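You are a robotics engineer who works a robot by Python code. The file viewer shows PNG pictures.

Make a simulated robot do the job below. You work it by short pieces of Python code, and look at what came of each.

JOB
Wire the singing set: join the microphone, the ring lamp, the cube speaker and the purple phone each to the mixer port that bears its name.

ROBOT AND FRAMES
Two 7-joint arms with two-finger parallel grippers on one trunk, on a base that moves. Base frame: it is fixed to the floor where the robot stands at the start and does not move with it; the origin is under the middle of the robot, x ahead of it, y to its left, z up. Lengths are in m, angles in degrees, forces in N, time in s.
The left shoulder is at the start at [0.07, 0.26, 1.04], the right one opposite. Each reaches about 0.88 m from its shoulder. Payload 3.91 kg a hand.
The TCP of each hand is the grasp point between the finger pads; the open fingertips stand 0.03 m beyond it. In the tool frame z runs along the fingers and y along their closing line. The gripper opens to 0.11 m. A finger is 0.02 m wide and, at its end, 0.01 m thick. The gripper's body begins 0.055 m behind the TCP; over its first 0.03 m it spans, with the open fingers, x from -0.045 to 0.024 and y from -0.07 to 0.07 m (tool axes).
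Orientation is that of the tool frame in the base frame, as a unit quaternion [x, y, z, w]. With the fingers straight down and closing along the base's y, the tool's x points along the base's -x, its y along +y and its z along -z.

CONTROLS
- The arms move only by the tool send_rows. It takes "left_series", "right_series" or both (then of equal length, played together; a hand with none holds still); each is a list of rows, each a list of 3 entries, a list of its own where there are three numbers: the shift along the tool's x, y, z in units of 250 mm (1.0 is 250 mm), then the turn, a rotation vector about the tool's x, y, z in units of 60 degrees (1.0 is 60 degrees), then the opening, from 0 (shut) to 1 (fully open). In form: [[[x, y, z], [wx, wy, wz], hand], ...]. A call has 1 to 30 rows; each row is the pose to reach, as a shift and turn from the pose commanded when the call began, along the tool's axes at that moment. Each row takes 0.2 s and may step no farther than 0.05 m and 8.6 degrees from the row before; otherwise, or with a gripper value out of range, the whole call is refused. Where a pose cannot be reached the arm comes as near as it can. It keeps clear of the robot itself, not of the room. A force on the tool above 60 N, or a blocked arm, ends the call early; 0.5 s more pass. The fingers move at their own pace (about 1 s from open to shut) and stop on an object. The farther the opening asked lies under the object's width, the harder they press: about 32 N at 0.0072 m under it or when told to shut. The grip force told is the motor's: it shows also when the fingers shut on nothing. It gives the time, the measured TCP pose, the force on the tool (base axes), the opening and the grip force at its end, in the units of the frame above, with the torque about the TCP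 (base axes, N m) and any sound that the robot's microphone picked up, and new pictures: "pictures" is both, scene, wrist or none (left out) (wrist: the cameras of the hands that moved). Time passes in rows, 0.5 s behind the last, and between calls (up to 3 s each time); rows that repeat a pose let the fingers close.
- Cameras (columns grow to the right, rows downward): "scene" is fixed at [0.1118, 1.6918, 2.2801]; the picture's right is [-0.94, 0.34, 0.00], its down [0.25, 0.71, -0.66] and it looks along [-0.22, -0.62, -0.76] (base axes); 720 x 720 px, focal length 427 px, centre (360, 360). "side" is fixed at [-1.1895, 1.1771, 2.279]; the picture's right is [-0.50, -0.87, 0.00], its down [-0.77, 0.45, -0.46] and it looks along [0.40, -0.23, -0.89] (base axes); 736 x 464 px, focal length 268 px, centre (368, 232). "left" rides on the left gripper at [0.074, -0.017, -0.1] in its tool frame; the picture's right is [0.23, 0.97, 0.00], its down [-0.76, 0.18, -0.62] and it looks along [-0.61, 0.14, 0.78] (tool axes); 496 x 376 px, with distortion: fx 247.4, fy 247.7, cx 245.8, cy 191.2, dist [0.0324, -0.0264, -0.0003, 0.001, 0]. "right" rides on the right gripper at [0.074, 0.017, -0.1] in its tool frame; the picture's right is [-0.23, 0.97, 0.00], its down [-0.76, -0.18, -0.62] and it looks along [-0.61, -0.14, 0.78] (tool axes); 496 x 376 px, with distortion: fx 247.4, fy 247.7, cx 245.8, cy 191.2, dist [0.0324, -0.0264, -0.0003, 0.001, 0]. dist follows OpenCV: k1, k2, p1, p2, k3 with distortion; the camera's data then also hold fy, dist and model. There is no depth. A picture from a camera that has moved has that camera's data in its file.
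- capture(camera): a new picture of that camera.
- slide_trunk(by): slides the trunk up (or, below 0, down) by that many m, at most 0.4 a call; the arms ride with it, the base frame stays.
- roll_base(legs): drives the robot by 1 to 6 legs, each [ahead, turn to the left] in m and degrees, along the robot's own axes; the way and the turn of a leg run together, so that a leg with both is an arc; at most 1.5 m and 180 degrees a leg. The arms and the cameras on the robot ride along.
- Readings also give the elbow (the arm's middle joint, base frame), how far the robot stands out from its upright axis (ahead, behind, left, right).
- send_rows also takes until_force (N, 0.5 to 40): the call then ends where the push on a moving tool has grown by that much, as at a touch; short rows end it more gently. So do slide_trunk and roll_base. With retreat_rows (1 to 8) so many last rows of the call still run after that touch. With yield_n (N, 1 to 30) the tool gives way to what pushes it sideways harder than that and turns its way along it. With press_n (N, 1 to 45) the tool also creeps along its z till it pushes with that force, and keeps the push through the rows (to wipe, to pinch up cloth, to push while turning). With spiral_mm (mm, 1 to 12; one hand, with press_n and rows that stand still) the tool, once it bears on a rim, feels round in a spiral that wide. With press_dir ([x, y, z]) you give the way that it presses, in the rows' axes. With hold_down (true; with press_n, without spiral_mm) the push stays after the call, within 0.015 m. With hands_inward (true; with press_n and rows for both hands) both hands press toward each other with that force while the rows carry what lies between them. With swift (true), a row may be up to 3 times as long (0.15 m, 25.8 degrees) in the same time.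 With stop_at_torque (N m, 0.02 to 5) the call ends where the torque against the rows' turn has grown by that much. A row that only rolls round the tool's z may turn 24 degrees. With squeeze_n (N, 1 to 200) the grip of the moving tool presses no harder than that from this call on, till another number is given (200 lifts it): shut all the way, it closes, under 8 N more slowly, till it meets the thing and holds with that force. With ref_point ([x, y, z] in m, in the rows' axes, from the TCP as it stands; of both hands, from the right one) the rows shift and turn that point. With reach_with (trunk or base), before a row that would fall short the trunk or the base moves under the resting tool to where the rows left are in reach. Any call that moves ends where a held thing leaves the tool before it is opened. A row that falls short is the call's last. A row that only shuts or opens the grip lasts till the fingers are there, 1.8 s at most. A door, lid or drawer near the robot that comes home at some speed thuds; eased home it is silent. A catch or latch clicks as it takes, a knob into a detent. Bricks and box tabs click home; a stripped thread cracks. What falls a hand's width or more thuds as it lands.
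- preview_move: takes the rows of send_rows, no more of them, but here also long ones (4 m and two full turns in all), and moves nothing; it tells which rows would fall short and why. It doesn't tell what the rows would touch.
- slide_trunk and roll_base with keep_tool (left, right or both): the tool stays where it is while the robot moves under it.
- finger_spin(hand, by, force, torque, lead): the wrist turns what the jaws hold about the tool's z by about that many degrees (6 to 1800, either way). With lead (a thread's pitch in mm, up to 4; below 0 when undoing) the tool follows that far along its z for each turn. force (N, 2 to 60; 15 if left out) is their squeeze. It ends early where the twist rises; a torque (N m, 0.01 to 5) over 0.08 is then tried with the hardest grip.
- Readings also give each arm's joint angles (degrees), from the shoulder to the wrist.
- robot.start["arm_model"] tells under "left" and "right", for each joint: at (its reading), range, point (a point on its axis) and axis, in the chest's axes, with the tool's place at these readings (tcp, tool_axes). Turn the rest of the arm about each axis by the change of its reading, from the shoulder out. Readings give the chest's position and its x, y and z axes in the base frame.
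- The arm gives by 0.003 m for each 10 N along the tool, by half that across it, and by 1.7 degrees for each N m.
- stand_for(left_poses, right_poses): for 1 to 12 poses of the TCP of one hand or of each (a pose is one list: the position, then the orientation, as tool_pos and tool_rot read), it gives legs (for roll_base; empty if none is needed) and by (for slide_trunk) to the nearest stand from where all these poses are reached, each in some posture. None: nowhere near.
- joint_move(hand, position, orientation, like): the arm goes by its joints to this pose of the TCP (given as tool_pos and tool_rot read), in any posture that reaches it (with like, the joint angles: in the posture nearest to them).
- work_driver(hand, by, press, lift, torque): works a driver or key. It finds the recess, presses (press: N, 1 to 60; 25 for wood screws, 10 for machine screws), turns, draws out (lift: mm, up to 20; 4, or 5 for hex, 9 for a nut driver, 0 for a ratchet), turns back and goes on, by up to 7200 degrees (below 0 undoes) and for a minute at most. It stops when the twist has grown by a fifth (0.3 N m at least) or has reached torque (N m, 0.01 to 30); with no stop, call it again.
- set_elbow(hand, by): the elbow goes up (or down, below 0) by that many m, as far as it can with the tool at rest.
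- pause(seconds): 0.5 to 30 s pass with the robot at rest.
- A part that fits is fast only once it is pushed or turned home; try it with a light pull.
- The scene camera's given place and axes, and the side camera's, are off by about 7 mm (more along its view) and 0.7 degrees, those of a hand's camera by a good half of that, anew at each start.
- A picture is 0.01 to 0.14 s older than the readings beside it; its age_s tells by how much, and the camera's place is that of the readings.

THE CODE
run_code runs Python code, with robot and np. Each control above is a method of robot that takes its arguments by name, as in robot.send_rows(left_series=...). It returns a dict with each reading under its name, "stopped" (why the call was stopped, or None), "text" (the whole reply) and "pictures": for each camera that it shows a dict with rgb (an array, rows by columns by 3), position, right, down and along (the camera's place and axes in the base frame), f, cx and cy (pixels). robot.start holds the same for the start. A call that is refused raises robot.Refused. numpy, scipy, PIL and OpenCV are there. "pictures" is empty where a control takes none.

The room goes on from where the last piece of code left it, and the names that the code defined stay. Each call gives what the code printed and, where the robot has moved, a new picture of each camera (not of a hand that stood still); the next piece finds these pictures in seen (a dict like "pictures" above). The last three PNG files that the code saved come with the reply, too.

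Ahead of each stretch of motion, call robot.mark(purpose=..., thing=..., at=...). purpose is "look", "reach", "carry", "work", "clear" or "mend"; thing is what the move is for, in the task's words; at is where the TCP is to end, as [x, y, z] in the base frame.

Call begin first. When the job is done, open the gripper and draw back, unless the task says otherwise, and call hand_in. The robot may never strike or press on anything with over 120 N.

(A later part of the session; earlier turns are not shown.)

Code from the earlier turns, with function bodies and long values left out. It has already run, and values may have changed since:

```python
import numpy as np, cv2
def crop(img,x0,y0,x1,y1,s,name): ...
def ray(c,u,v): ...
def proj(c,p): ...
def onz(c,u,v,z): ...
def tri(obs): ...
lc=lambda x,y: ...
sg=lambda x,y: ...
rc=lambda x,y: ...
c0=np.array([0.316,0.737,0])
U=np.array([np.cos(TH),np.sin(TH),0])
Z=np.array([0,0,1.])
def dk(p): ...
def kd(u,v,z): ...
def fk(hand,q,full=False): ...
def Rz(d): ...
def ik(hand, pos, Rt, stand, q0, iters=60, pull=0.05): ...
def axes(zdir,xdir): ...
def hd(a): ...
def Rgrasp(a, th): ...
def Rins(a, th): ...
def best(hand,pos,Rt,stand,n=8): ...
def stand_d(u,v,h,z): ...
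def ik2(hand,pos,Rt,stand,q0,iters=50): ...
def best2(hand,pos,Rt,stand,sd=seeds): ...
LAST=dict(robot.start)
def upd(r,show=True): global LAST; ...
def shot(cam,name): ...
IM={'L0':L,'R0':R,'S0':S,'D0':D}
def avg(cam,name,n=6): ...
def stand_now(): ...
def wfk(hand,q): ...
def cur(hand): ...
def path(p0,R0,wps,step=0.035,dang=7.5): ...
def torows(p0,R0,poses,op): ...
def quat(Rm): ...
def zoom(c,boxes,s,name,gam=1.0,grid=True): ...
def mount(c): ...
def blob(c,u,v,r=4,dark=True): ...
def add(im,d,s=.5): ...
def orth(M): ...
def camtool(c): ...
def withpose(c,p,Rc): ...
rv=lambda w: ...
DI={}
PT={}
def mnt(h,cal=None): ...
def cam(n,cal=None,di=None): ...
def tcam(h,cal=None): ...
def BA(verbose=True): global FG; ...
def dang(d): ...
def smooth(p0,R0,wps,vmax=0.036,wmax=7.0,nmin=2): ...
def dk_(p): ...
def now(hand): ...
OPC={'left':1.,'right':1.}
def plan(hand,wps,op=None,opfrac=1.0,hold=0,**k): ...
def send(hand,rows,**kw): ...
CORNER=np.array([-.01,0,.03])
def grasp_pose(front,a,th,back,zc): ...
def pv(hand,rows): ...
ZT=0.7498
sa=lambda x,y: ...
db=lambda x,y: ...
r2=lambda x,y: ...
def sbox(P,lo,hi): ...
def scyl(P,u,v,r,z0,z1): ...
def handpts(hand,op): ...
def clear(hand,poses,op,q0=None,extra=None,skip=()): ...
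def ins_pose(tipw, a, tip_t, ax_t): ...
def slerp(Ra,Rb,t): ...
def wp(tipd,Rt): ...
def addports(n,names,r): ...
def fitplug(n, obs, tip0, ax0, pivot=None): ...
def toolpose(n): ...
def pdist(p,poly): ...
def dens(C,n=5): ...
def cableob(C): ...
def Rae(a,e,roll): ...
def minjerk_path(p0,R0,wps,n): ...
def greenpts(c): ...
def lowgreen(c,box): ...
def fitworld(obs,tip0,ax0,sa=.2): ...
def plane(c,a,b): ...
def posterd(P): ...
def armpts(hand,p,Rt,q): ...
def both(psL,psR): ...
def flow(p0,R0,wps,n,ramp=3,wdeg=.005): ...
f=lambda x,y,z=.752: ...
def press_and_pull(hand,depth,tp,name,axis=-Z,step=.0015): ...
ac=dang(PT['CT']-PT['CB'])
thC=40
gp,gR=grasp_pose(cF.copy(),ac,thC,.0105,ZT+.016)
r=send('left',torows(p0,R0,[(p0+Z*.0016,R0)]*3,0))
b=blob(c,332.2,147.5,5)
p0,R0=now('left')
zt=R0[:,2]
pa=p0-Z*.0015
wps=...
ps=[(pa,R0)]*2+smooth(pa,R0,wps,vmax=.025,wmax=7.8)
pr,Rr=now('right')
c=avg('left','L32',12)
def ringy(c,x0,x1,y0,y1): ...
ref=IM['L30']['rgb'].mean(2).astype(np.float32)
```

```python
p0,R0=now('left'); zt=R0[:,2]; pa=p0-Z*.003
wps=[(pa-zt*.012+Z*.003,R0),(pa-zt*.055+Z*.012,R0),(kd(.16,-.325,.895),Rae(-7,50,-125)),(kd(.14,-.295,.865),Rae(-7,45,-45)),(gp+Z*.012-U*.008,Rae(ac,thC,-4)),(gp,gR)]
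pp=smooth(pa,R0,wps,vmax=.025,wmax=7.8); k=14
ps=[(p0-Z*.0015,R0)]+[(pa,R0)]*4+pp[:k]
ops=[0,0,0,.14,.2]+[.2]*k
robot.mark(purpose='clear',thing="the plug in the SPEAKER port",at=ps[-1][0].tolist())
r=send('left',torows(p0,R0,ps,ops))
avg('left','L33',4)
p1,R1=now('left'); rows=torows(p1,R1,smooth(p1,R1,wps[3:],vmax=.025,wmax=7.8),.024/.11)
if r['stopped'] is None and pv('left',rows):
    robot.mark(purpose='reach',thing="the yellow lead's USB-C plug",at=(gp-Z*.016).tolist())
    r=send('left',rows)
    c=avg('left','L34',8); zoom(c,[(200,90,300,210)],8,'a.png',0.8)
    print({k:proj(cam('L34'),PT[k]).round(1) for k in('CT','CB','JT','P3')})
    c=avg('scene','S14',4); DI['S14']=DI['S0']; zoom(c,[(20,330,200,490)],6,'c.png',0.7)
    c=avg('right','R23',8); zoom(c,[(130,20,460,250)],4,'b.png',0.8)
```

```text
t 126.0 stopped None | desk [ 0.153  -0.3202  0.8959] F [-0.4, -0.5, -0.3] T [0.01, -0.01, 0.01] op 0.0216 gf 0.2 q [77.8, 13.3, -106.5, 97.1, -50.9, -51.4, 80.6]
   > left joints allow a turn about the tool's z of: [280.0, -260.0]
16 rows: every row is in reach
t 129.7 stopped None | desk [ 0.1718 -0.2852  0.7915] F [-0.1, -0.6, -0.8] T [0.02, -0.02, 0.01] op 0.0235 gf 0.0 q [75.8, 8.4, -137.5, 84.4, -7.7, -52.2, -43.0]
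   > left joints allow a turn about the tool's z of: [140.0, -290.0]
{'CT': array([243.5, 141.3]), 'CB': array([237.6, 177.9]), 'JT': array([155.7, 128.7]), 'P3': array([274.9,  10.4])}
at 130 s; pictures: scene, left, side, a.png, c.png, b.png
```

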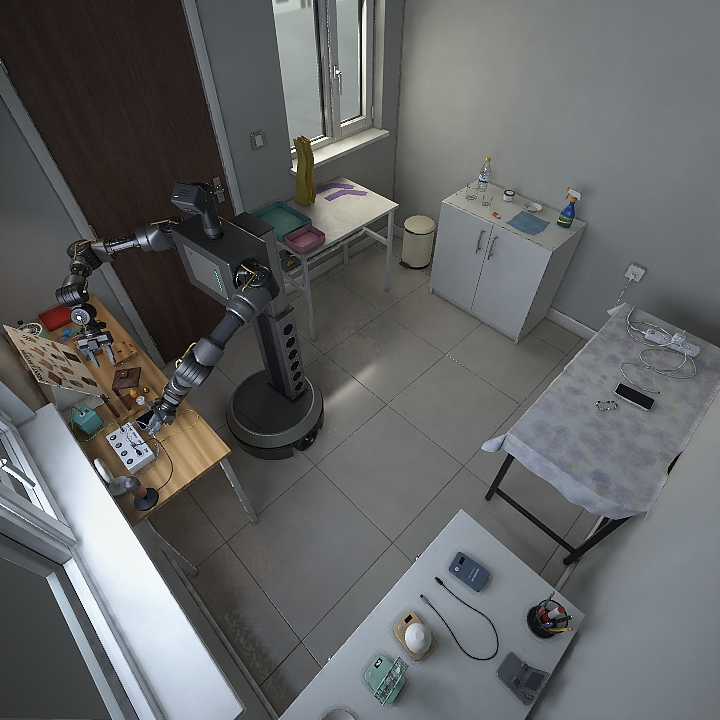

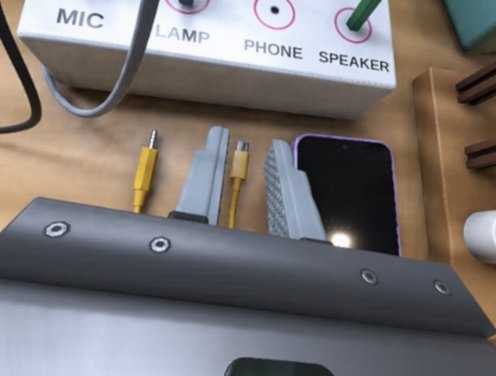

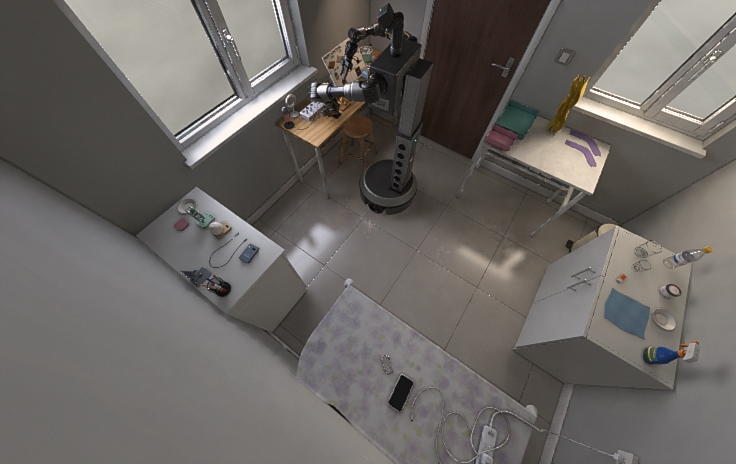

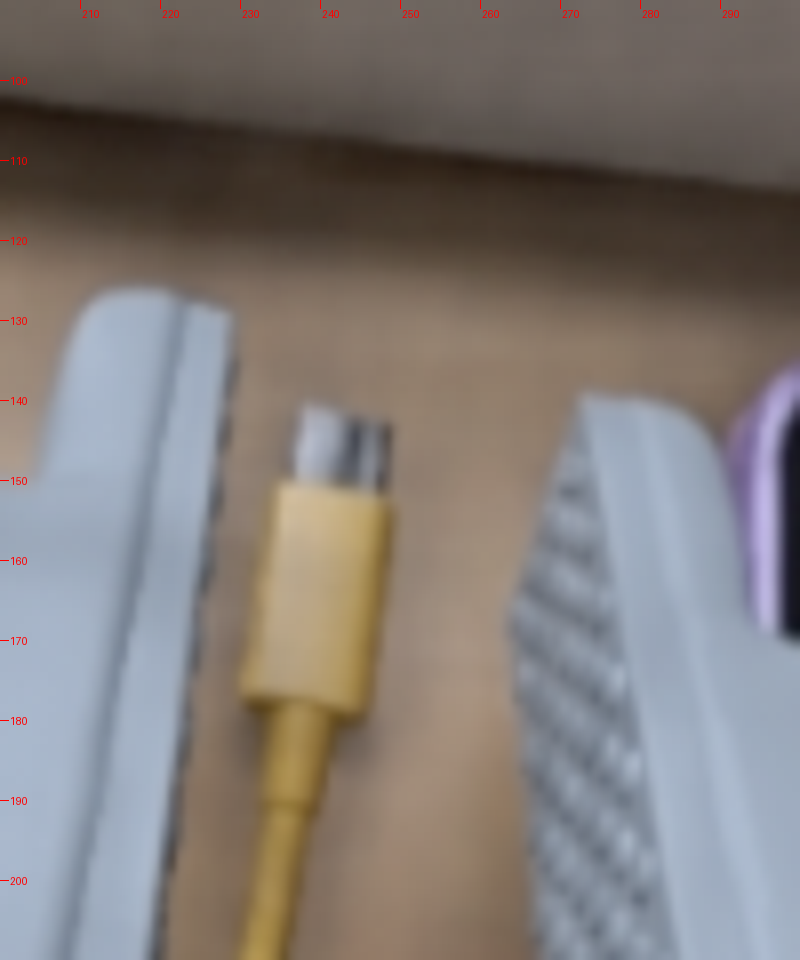

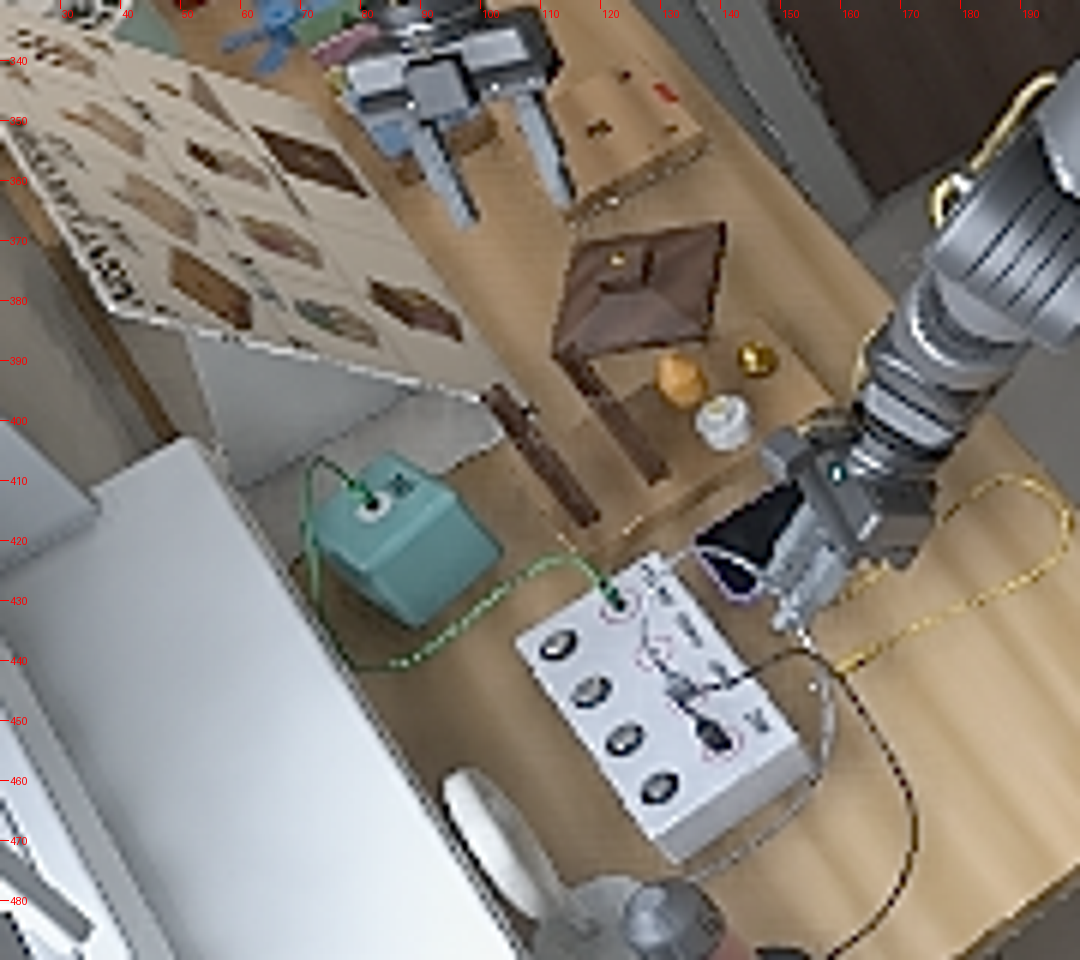

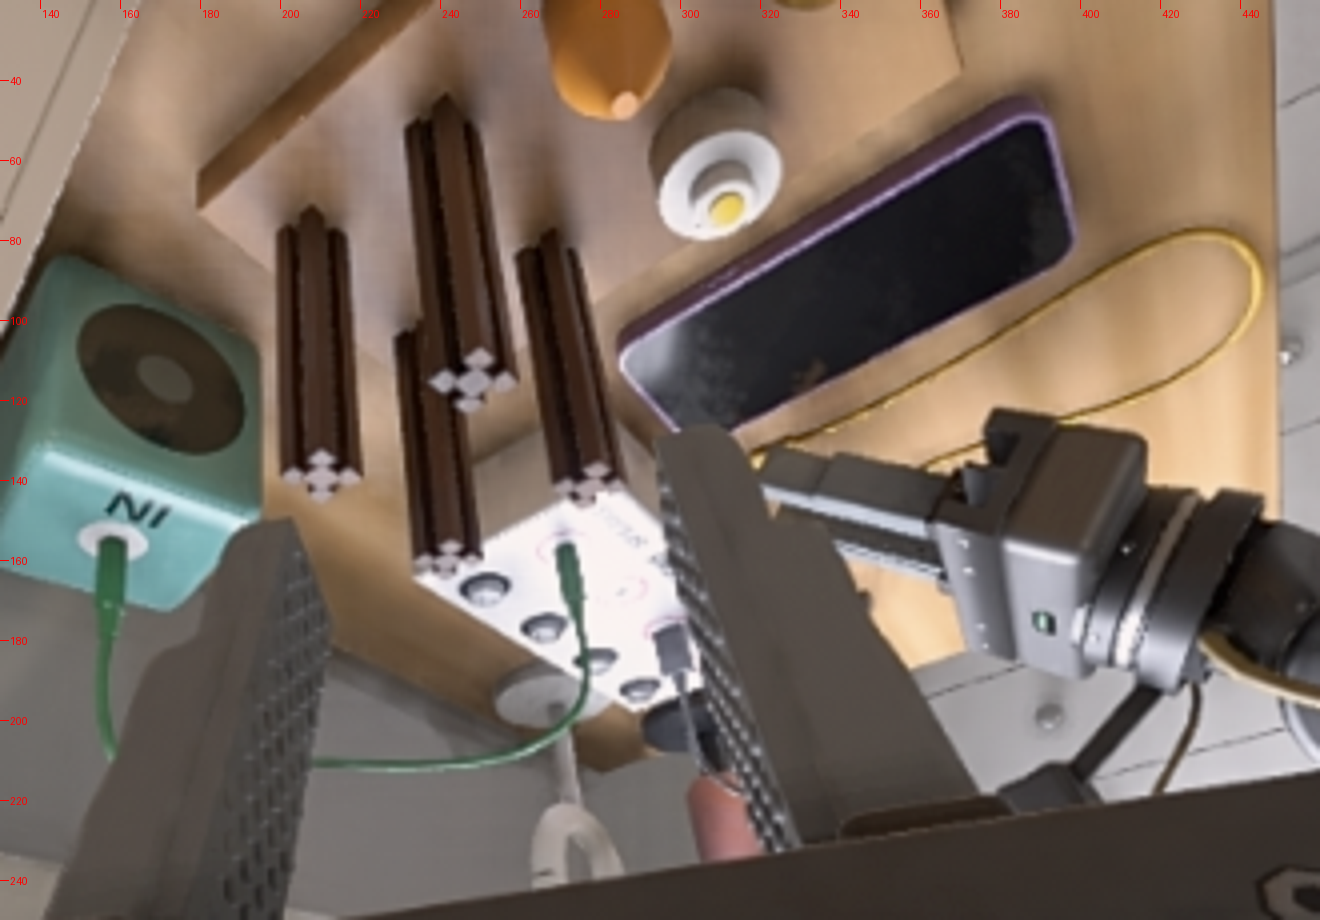

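```python
add('L34',dict(CT=(243.3,141.3),CB=(237.9,177.8),JT=(155.2,129.0)),.6); BA(False)
c=cam('L34'); print('P3 now',dk(onz(c,*blob(IM['L34'],274.9,10.4,5),.794)))
cT,cF,cB=onz(c,243.3,141.3,ZT+.0043),onz(c,241.9,151.3,ZT+.006),onz(c,237.9,177.8,ZT+.006); ac=dang(cT-cB); print(dk(cT),dk(cF),dk(cB),ac,dk(PT['CT']),dk(PT['CB']))
print('edges',dang(onz(c,234.7,151,ZT+.006)-onz(c,230.3,177,ZT+.006)),dang(onz(c,249.2,153,ZT+.005)-onz(c,245.8,179,ZT+.005)))
p0,R0=toolpose('L34')
gp,gR=grasp_pose(cF.copy(),ac,thC,.0115,ZT-.003); g1=gp+Z*.009
ps=smooth(p0,R0,[(g1,gR)],vmax=.006)+path(g1,gR,[(gp,gR)],step=.002)
r=send('left',torows(p0,R0,ps,OPC['left']),until_force=2.5)
p,Rt=now('left'); print('corner',dk(p+Rt@CORNER))
if r['stopped']:
    r=send('left',torows(p,Rt,[(p+Z*.0004,Rt)]*4,[.14,.06,0,0]))
c=avg('left','L35',8); zoom(c,[(215,105,285,200)],11,'a.png',0.8)
```

```text
P3 now [ 0.2687 -0.2971  0.794 ]
[ 0.2063 -0.288   0.7541] [ 0.1986 -0.2871  0.7558] [ 0.1807 -0.2851  0.7558] -6.514721894398953 [ 0.2063 -0.288   0.7541] [ 0.1807 -0.2851  0.7555]
edges -6.913912916892625 -5.515816695057395
t 132.0 stopped stopped in row 8 (left hand): the force on the tool changed by as much as was asked; the commanded pose now lies on the row's line, as far along as the tool got | desk [ 0.1704 -0.2847  0.7759] F [1.7, 0.1, -0.7] T [0.02, 0.03, -0.02] op 0.0235 gf 0.0 q [68.6, 12.8, -128.4, 81.8, -2.5, -52.7, -57.4]
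   > left joints allow a turn about the tool's z of: [140.0, -270.0]
   > stopped in row 8 (left hand): the force on the tool changed by as much as was asked; the commanded pose now lies on the row's line, as far along as the tool got
corner [ 0.1876 -0.2864  0.7494]
t 133.2 stopped None | desk [ 0.172  -0.2837  0.7785] F [-0.4, -0.4, -1.1] T [-0.03, 0.0, 0.02] op 0.0092 gf 31.8 q [68.6, 12.8, -128.2, 81.9, -2.7, -52.7, -57.4]
   > left joints allow a turn about the tool's z of: [140.0, -270.0]
at 133 s; pictures: scene, left, side, a.png
```

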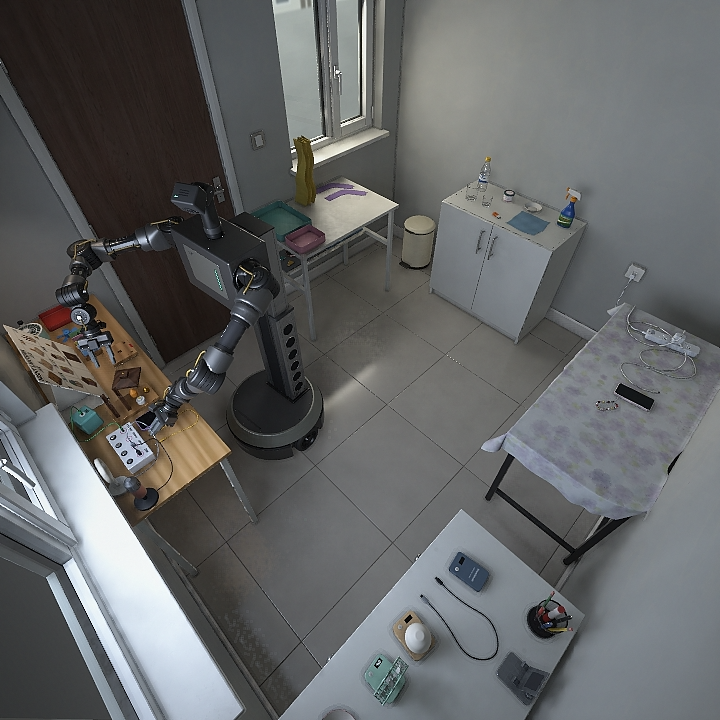

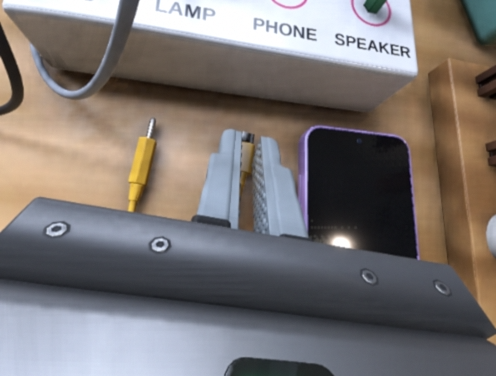

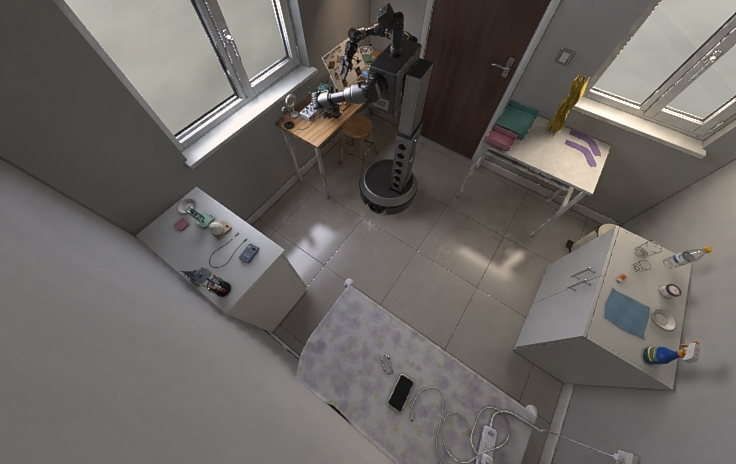

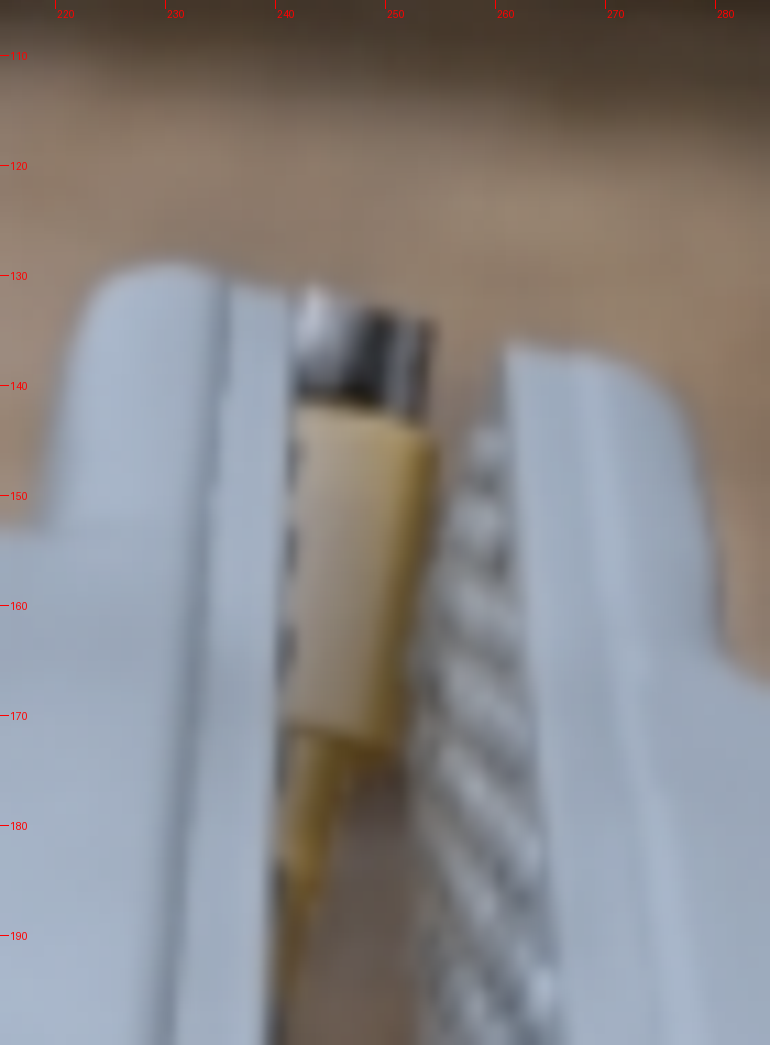

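```python
addports('L35',[],[]); c=cam('L35'); p0,R0=toolpose('L35')
# in-hand pose from the known plug on the desk
cl=tcam('left'); up_t=R0.T@Z
def ontool(u,v,h,lift=.0004):
    o,d=ray(cl,u,v); t=(CORNER@up_t-lift+h-o@up_t)/(d@up_t); return o+d*t
tT=ontool(248.6,132.4,.0043)-up_t*.0013; tF=ontool(247.3,142.7,.006)-up_t*.003; tB=ontool(243.3,171.3,.006)-up_t*.003
axC=R0.T@hd(dang(R0[:,2])); axC[1]=0; axC/=np.linalg.norm(axC); tipC=tT.copy(); print(tT,tF,tB,axC,np.degrees(np.arctan2(axC[0],axC[2])),np.linalg.norm(tT-tF))
cr=cam('R23'); f=lambda x,y:dk_(onz(cr,130+x/4,20+y/4,.76))
a,b,c_,d,e,g=f(640,345),f(1000,122),f(730,425),f(1055,268),f(1050,135),f(1073,228); print(a,b,c_,d,e,g,np.degrees(np.arctan2((a-b)[1],(a-b)[0])),np.degrees(np.arctan2((c_-d)[1],(c_-d)[0])))
def flat_pose(tipw,a):
    y=np.array([0,1.,0]); A=np.c_[axC,y,np.cross(axC,y)]; yw=Rgrasp(a,40)[:,1]; B=np.c_[hd(a),yw,np.cross(hd(a),yw)]; Rt=B@A.T
    return tipw-Rt@tipC,Rt
pC,RC=flat_pose(kd(.039,-.357,ZT+.008),0)
wps=[(p0+Z*.022-U*.008,R0),(kd(.085,-.335,.812),slerp(R0,RC,.6)),(pC+Z*.012+U*.002,RC),(pC,RC)]
ps=smooth(p0,R0,wps,vmax=.022); clear('left',ps,.0092,LAST['left_joint angles'],extra=[[*tipC,.003]])
rows=torows(p0,R0,ps,0)
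if pv('left',rows):
    robot.mark(purpose='carry',thing="the USB-C plug to the purple phone",at=pC.tolist())
    r=send('left',rows)
    c=avg('left','L36',10); zoom(c,[(185,60,325,190)],9,'a.png',0.7)
    c=avg('right','R24',8); zoom(c,[(260,0,496,180)],5,'b.png',0.8)
    c=avg('scene','S15',4); DI['S15']=DI['S0']; zoom(c,[(100,360,240,490)],7,'c.png',0.7)
```

```text
[ 0.0039 -0.0004  0.0426] [-0.0009 -0.0004  0.0368] [-0.0124  0.0001  0.023 ] [0.641  0.     0.7676] 39.86351492073827 0.007470728425422958
[ 0.2024 -0.3907  0.76  ] [ 0.0792 -0.3948  0.76  ] [ 0.1952 -0.3259  0.76  ] [ 0.0755 -0.321   0.76  ] [ 0.0679 -0.3796  0.76  ] [ 0.0677 -0.3357  0.76  ] 1.8920803064659737 -2.323745595220734
clear {'desk': (0.0048, 10, [0.004, -0.0, 0.043]), 'mixer': (0.0246, 0, [0.004, -0.0, 0.043]), 'phone': (0.0159, 8, [0.004, -0.0, 0.043])} jm 7 [  58.    7. -122.  101.  -23.  -88.  -38.]
11 rows: every row is in reach
t 135.9 stopped None | desk [ 0.0032 -0.3582  0.782 ] F [0.4, 0.1, -0.3] T [0.01, 0.01, 0.01] op 0.0092 gf 31.9 q [57.8, 7.1, -123.9, 101.5, -11.7, -87.8, -48.3]
   > left joints allow a turn about the tool's z of: [190.0, -300.0]
at 136 s; pictures: scene, left, side, a.png, b.png, c.png
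```

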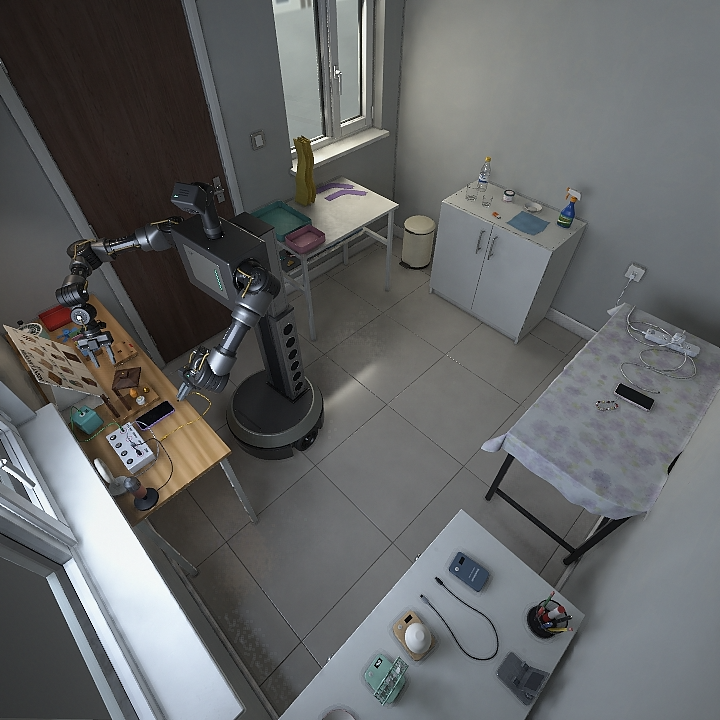

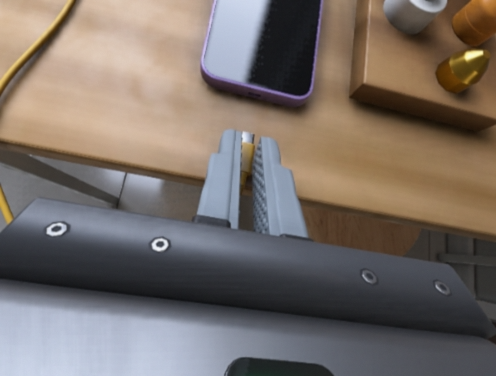

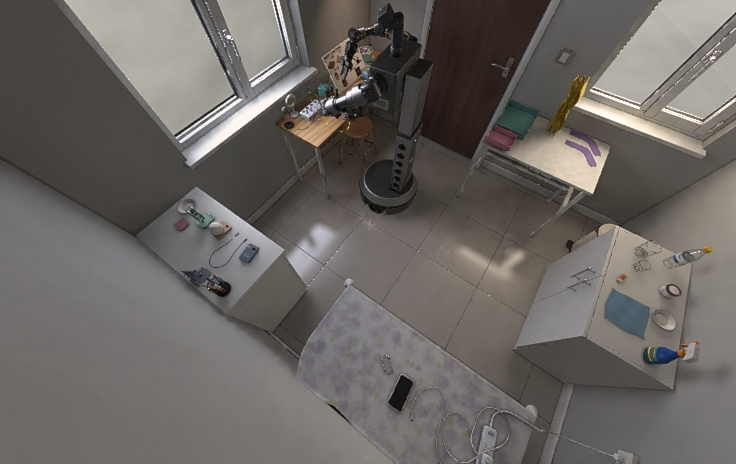

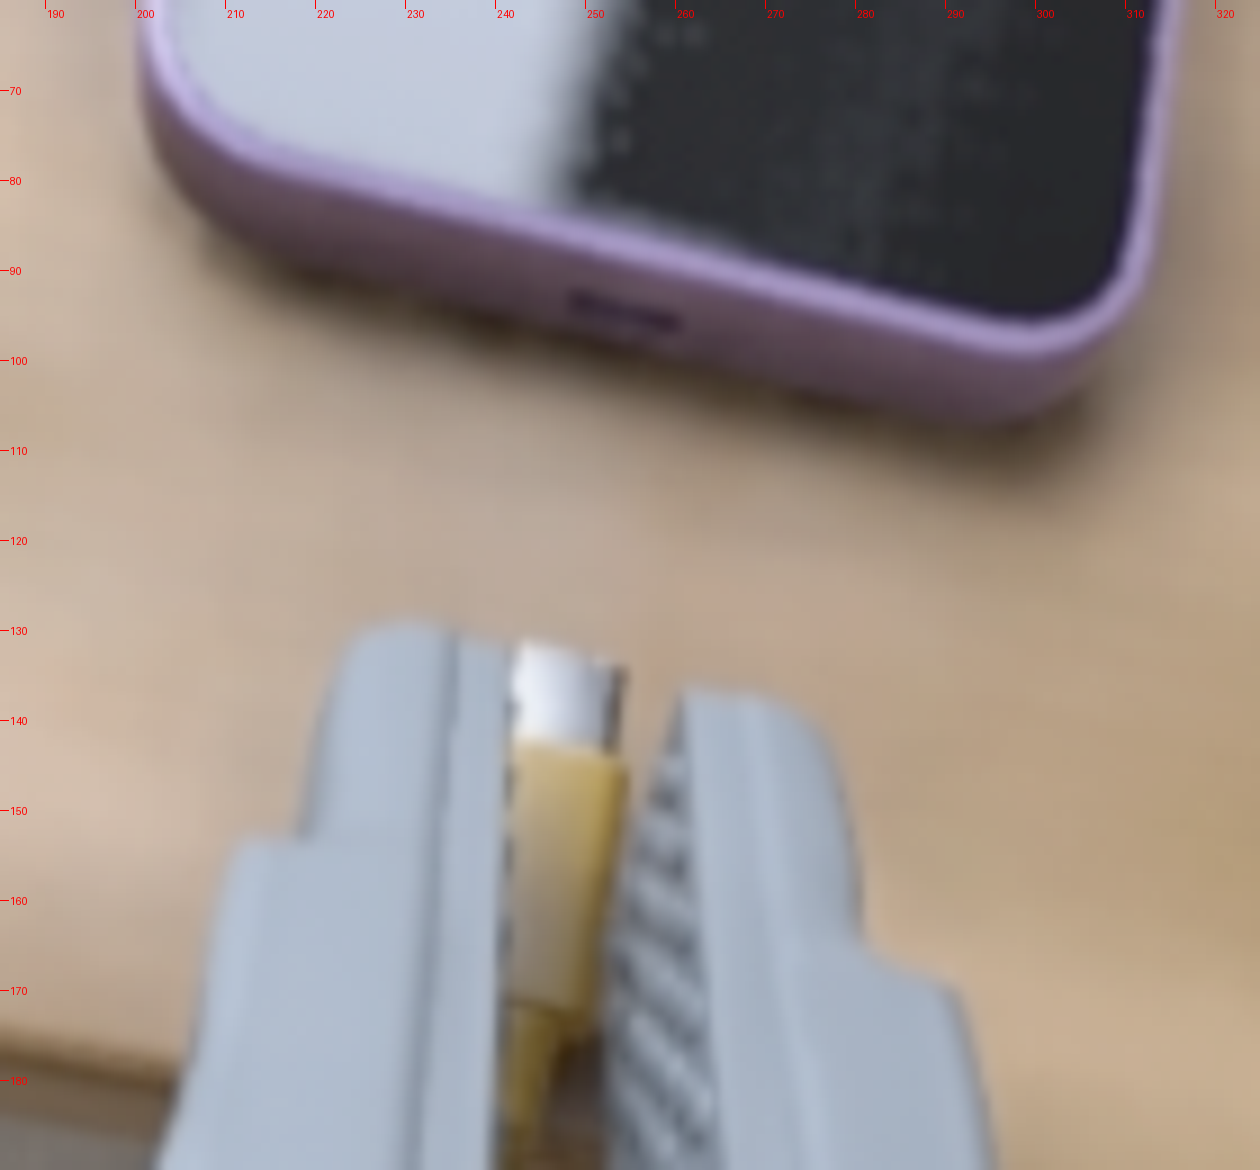

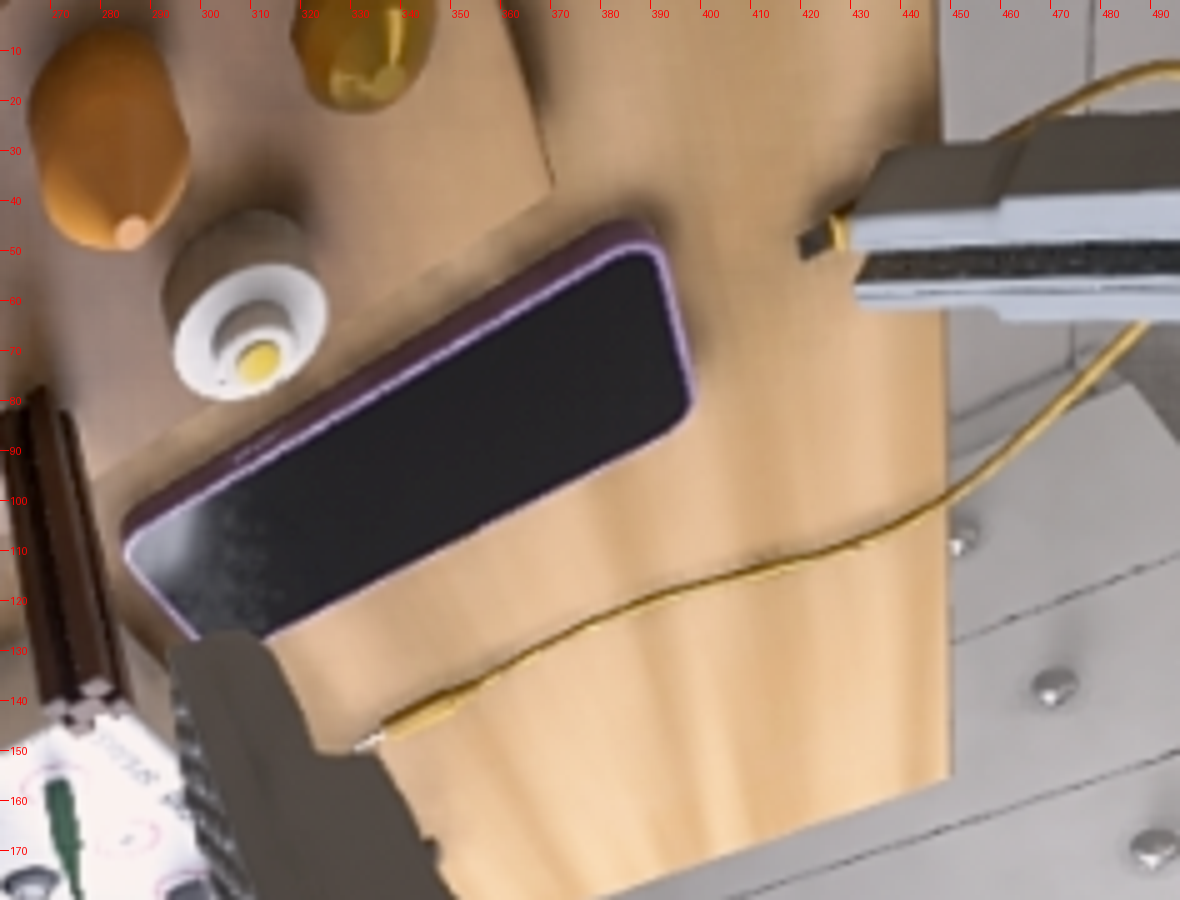

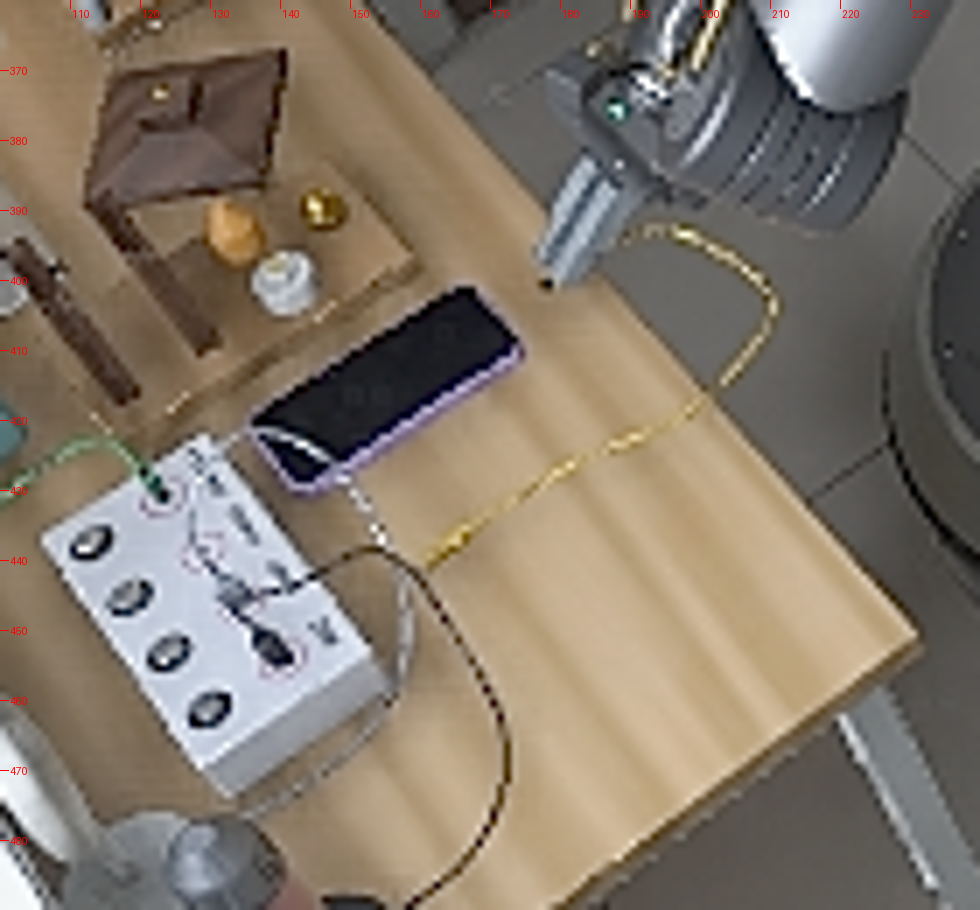

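```python
c=avg('left','L36',24); a=c['rgb'][74:112,228:282].astype(float); a=np.clip((a-30)/110,0,1)**.8*255
zoom({'rgb':np.pad(a.astype(np.uint8),((74,0),(228,0),(0,0)))},[(228,74,282,112)],24,'a.png',1)
# profiles across the end face, along its slant
def prof(c,x,sl=-.13):
    from scipy.ndimage import map_coordinates
    ys=np.arange(78,108,.5); out=0
    for dx in np.arange(-3,3.1,1):
        out=out+np.array([map_coordinates(c['rgb'][...,k].astype(float),[ys+dx*.222-.5+(x-254.3)*.222,x+dx+(ys-94.6)*sl-.5],order=1) for k in range(3)]).T
    return ys,out/7
ys,p1=prof(c,254.3); _,p2=prof(c,270); _,p3=prof(c,238)
for y,a1,a2,a3 in zip(ys,p1,p2,p3): print(y,a1.round(),a2.round(),a3.round())
zoom(avg('right','R24',16),[(375,35,440,95)],16,'b.png',0.8)
```

```text
78.0 [23. 23. 27.] [24. 25. 29.] [173. 182. 204.]
78.5 [22. 23. 26.] [24. 25. 29.] [172. 182. 204.]
79.0 [22. 23. 26.] [24. 25. 29.] [171. 181. 203.]
79.5 [22. 23. 26.] [24. 25. 29.] [170. 180. 202.]
80.0 [23. 23. 26.] [24. 25. 29.] [170. 180. 202.]
80.5 [22. 23. 26.] [24. 25. 29.] [170. 180. 202.]
81.0 [22. 23. 27.] [24. 25. 29.] [170. 180. 202.]
81.5 [23. 24. 28.] [25. 26. 30.] [170. 180. 201.]
82.0 [26. 27. 31.] [25. 27. 30.] [169. 179. 201.]
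82.5 [30. 32. 37.] [25. 27. 31.] [169. 178. 200.]
83.0 [37. 39. 46.] [26. 28. 32.] [168. 177. 199.]
83.5 [46. 48. 57.] [27. 28. 34.] [166. 174. 198.]
84.0 [56. 57. 70.] [29. 29. 38.] [164. 170. 196.]
84.5 [68. 67. 86.] [32. 31. 44.] [160. 165. 194.]
85.0 [ 80.  77. 102.] [40. 37. 55.] [154. 155. 189.]
85.5 [ 95.  89. 122.] [54. 48. 74.] [147. 143. 183.]
86.0 [111. 102. 143.] [74. 66. 99.] [141. 134. 178.]
86.5 [126. 114. 161.] [ 97.  86. 127.] [138. 127. 175.]
87.0 [136. 122. 173.] [117. 104. 150.] [134. 120. 169.]
87.5 [137. 122. 173.] [131. 116. 166.] [127. 111. 158.]
88.0 [132. 115. 165.] [134. 117. 167.] [113.  96. 139.]
88.5 [118. 100. 145.] [128. 110. 158.] [ 96.  79. 115.]
89.0 [100.  82. 120.] [112.  94. 137.] [81. 64. 93.]
89.5 [85. 67. 97.] [ 94.  76. 112.] [70. 53. 75.]
90.0 [74. 56. 79.] [79. 61. 90.] [65. 47. 65.]
90.5 [68. 50. 69.] [69. 51. 74.] [62. 45. 58.]
91.0 [66. 49. 63.] [66. 47. 65.] [61. 44. 55.]
91.5 [65. 48. 60.] [64. 46. 60.] [60. 42. 52.]
92.0 [63. 47. 58.] [62. 45. 57.] [58. 41. 50.]
92.5 [59. 44. 55.] [61. 44. 54.] [56. 40. 48.]
93.0 [54. 40. 50.] [59. 42. 52.] [54. 38. 46.]
93.5 [46. 33. 43.] [56. 41. 50.] [52. 36. 44.]
94.0 [38. 27. 37.] [54. 39. 48.] [50. 35. 42.]
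94.5 [34. 23. 34.] [53. 38. 47.] [48. 33. 40.]
95.0 [33. 23. 33.] [51. 37. 45.] [46. 32. 39.]
95.5 [35. 25. 34.] [50. 36. 44.] [44. 31. 37.]
96.0 [38. 27. 35.] [49. 35. 42.] [42. 30. 34.]
96.5 [39. 28. 35.] [47. 34. 41.] [40. 28. 32.]
97.0 [38. 28. 32.] [46. 34. 38.] [38. 26. 29.]
97.5 [36. 25. 28.] [45. 33. 36.] [34. 24. 24.]
98.0 [32. 22. 23.] [43. 31. 32.] [31. 22. 20.]
98.5 [30. 20. 19.] [41. 30. 28.] [29. 20. 17.]
99.0 [30. 21. 17.] [40. 30. 25.] [30. 21. 16.]
99.5 [32. 23. 17.] [41. 30. 24.] [32. 24. 17.]
100.0 [36. 27. 20.] [43. 32. 23.] [36. 28. 20.]
100.5 [40. 31. 23.] [45. 34. 24.] [40. 31. 23.]
101.0 [45. 35. 27.] [48. 37. 26.] [46. 36. 28.]
101.5 [51. 40. 31.] [51. 40. 28.] [52. 42. 33.]
102.0 [56. 45. 35.] [56. 43. 32.] [59. 48. 39.]
102.5 [63. 51. 41.] [61. 48. 36.] [66. 55. 45.]
103.0 [70. 57. 46.] [67. 53. 40.] [74. 62. 52.]
103.5 [77. 64. 52.] [73. 58. 45.] [82. 69. 59.]
104.0 [85. 71. 58.] [79. 64. 51.] [90. 76. 65.]
104.5 [93. 77. 64.] [86. 70. 56.] [98. 83. 72.]
105.0 [100.  84.  70.] [92. 75. 60.] [105.  90.  78.]
105.5 [107.  90.  75.] [99. 81. 65.] [112.  96.  83.]
106.0 [113.  95.  80.] [105.  86.  70.] [118. 101.  88.]
106.5 [118. 100.  85.] [111.  92.  74.] [123. 106.  92.]
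107.0 [123. 104.  88.] [117.  96.  78.] [128. 110.  96.]
107.5 [127. 107.  92.] [122. 101.  82.] [132. 114. 100.]
at 136 s; pictures: a.png, b.png
```

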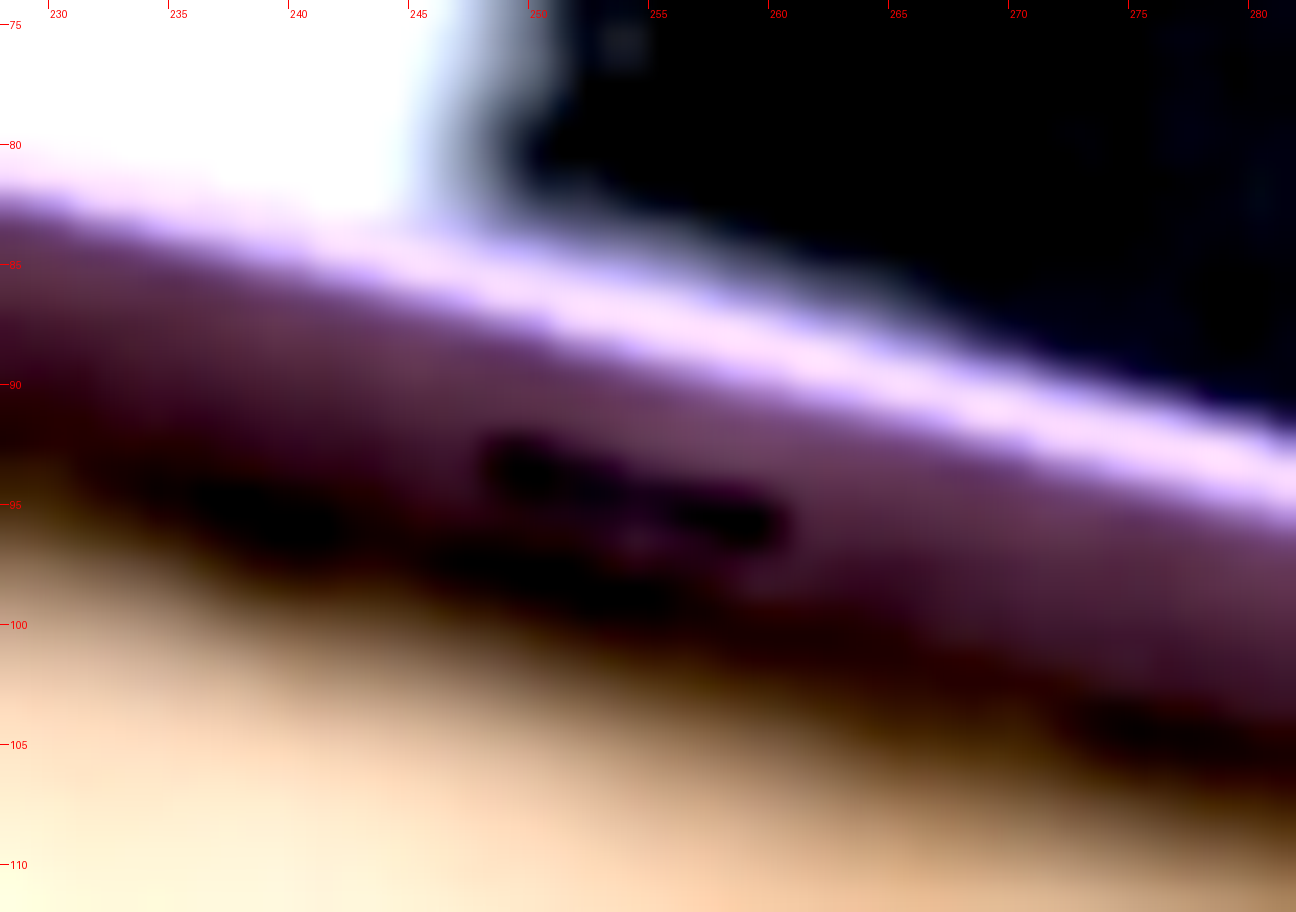

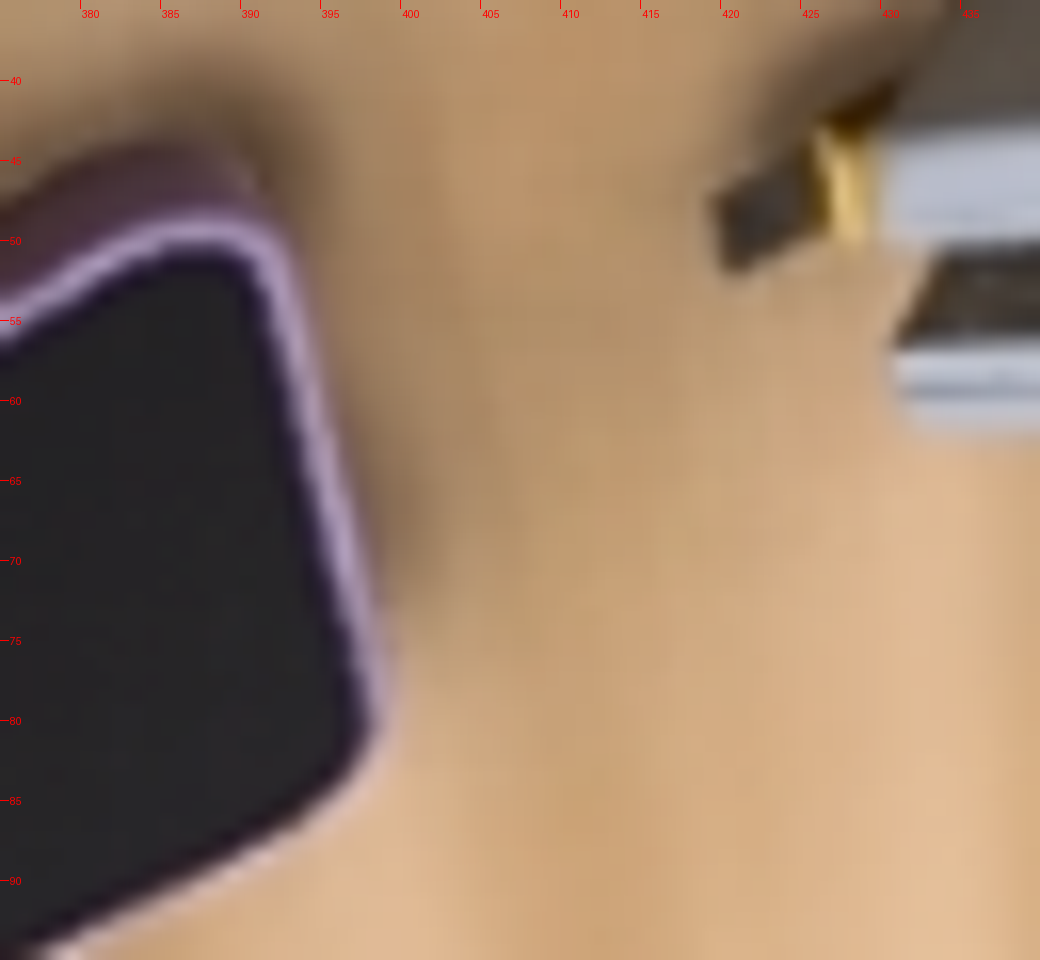

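```python
c=cam('L36'); cr=cam('R24')
def onu(c,u,v,uu):
    o,d=ray(c,u,v); return o+d*(uu-(o-c0)@U)/(d@U)
b=onz(c,253.8,98.0,ZT); print('bottom',dk(b))
for du in(0,-.0005,-.001): 
    uu=dk_(b)[0]+du; print(du,'port',dk(onu(c,254.4,94.4,uu)),'top',dk(onu(c,255,89.0,uu)))
# rim's centre line from both cameras
o,d=ray(c,255.3,87.2); o2,n2=plane(cr,(393.1,55),(398.1,75)); x=o+d*((o2-o)@n2)/(d@n2); print('rim',dk(x))
zt_=x[2]
e1,e2=onz(c,220,79.4,zt_),onz(c,290,95.6,zt_); print('end edge',dang(e1-e2)-90)
s=[onz(c,*p,zt_) for p in((202.4,58),(216.2,3),(312.3,80),(323.2,3))]; print([dk(q) for q in s])
zoom(IM['L36'],[(195,0,335,110)],8,'a.png',0.8)
p,Rt=toolpose('L36'); print('tip model',dk(p+Rt@tipC),proj(cr,p+Rt@tipC),'tri',(lambda t:(dk(t[0]),t[1]))(tri([(c,248.6,132.6),(cr,419.8,49.5)])))
for a,t in((90,12),(90,18),(75,15),(60,15)):
    Rh=Rins(a,t); ph=kd(.168,-.352,.761)-Rh@np.array([.01,0,.03])
    o=best2('right',ph,Rh,stand_now(),[[60,10,-80,60,-50,10,80]]); print(a,t,[(round(m),q.round()) for m,q in o]); clear('right',[(ph,Rh)],.04,o[0][1],skip=('phone',))
```

```text
bottom [ 0.0676 -0.358   0.7498]
0 port [ 0.0676 -0.3576  0.7539] top [ 0.0676 -0.3568  0.7596]
-0.0005 port [ 0.0671 -0.3575  0.7546] top [ 0.0671 -0.3567  0.7603]
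-0.001 port [ 0.0666 -0.3574  0.7554] top [ 0.0666 -0.3566  0.761 ]
rim [ 0.0673 -0.3565  0.7618]
end edge 1.2017658220621144
[array([ 0.0777, -0.3217,  0.7618]), array([ 0.1189, -0.3227,  0.7618]), array([ 0.0824, -0.3925,  0.7618]), array([ 0.1441, -0.3939,  0.7618])]
tip model [ 0.0387 -0.3574  0.757 ] [420.2426  50.8903] tri (array([ 0.0391, -0.3581,  0.7558]), [[0.3, 1.1], [-0.4, 0.6]])
90 12 [(14, array([ 67.,  -9., -91.,  31., -63.,  -5.,  43.]))]
clear {'desk': (0.011, 0, [0.01, -0.02, 0.03]), 'mixer': (0.0237, 0, [0.01, -0.04, -0.01]), 'posts': (0.019, 0, [0.082, 0.019, -0.11])} jm 14 [ 67.  -9. -89.  31. -64.  -6.  41.]
90 18 [(20, array([ 65.,  -3., -87.,  40., -60.,  -6.,  42.]))]
clear {'desk': (0.011, 0, [0.01, -0.02, 0.03]), 'mixer': (0.0234, 0, [0.01, -0.04, -0.01]), 'posts': (0.0153, 0, [0.082, 0.019, -0.11]), 'tray': (0.0349, 0, [0.082, 0.019, -0.11])} jm 20 [ 64.  -3. -85.  40. -61.  -7.  41.]
75 15 [(20, array([ 63.,  -3., -80.,  43., -62., -18.,  55.]))]
clear {'desk': (0.011, 0, [0.01, -0.02, 0.03]), 'mixer': (0.0243, 0, [-0.01, -0.04, -0.01]), 'posts': (0.032, 0, [0.024, -0.07, -0.085])} jm 20 [ 62.  -3. -78.  42. -63. -20.  53.]
60 15 [(21, array([ 59.,  -2., -74.,  47., -62., -28.,  67.]))]
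clear {'desk': (0.011, 0, [0.01, -0.02, 0.03]), 'mixer': (0.026, 0, [-0.01, -0.04, -0.01]), 'posts': (0.02, 0, [0.024, -0.07, -0.085]), 'tray': (0.0382, 0, [0.024, -0.07, -0.055])} jm 21 [ 59.  -2. -71.  46. -63. -30.  66.]
at 136 s; pictures: a.png
```

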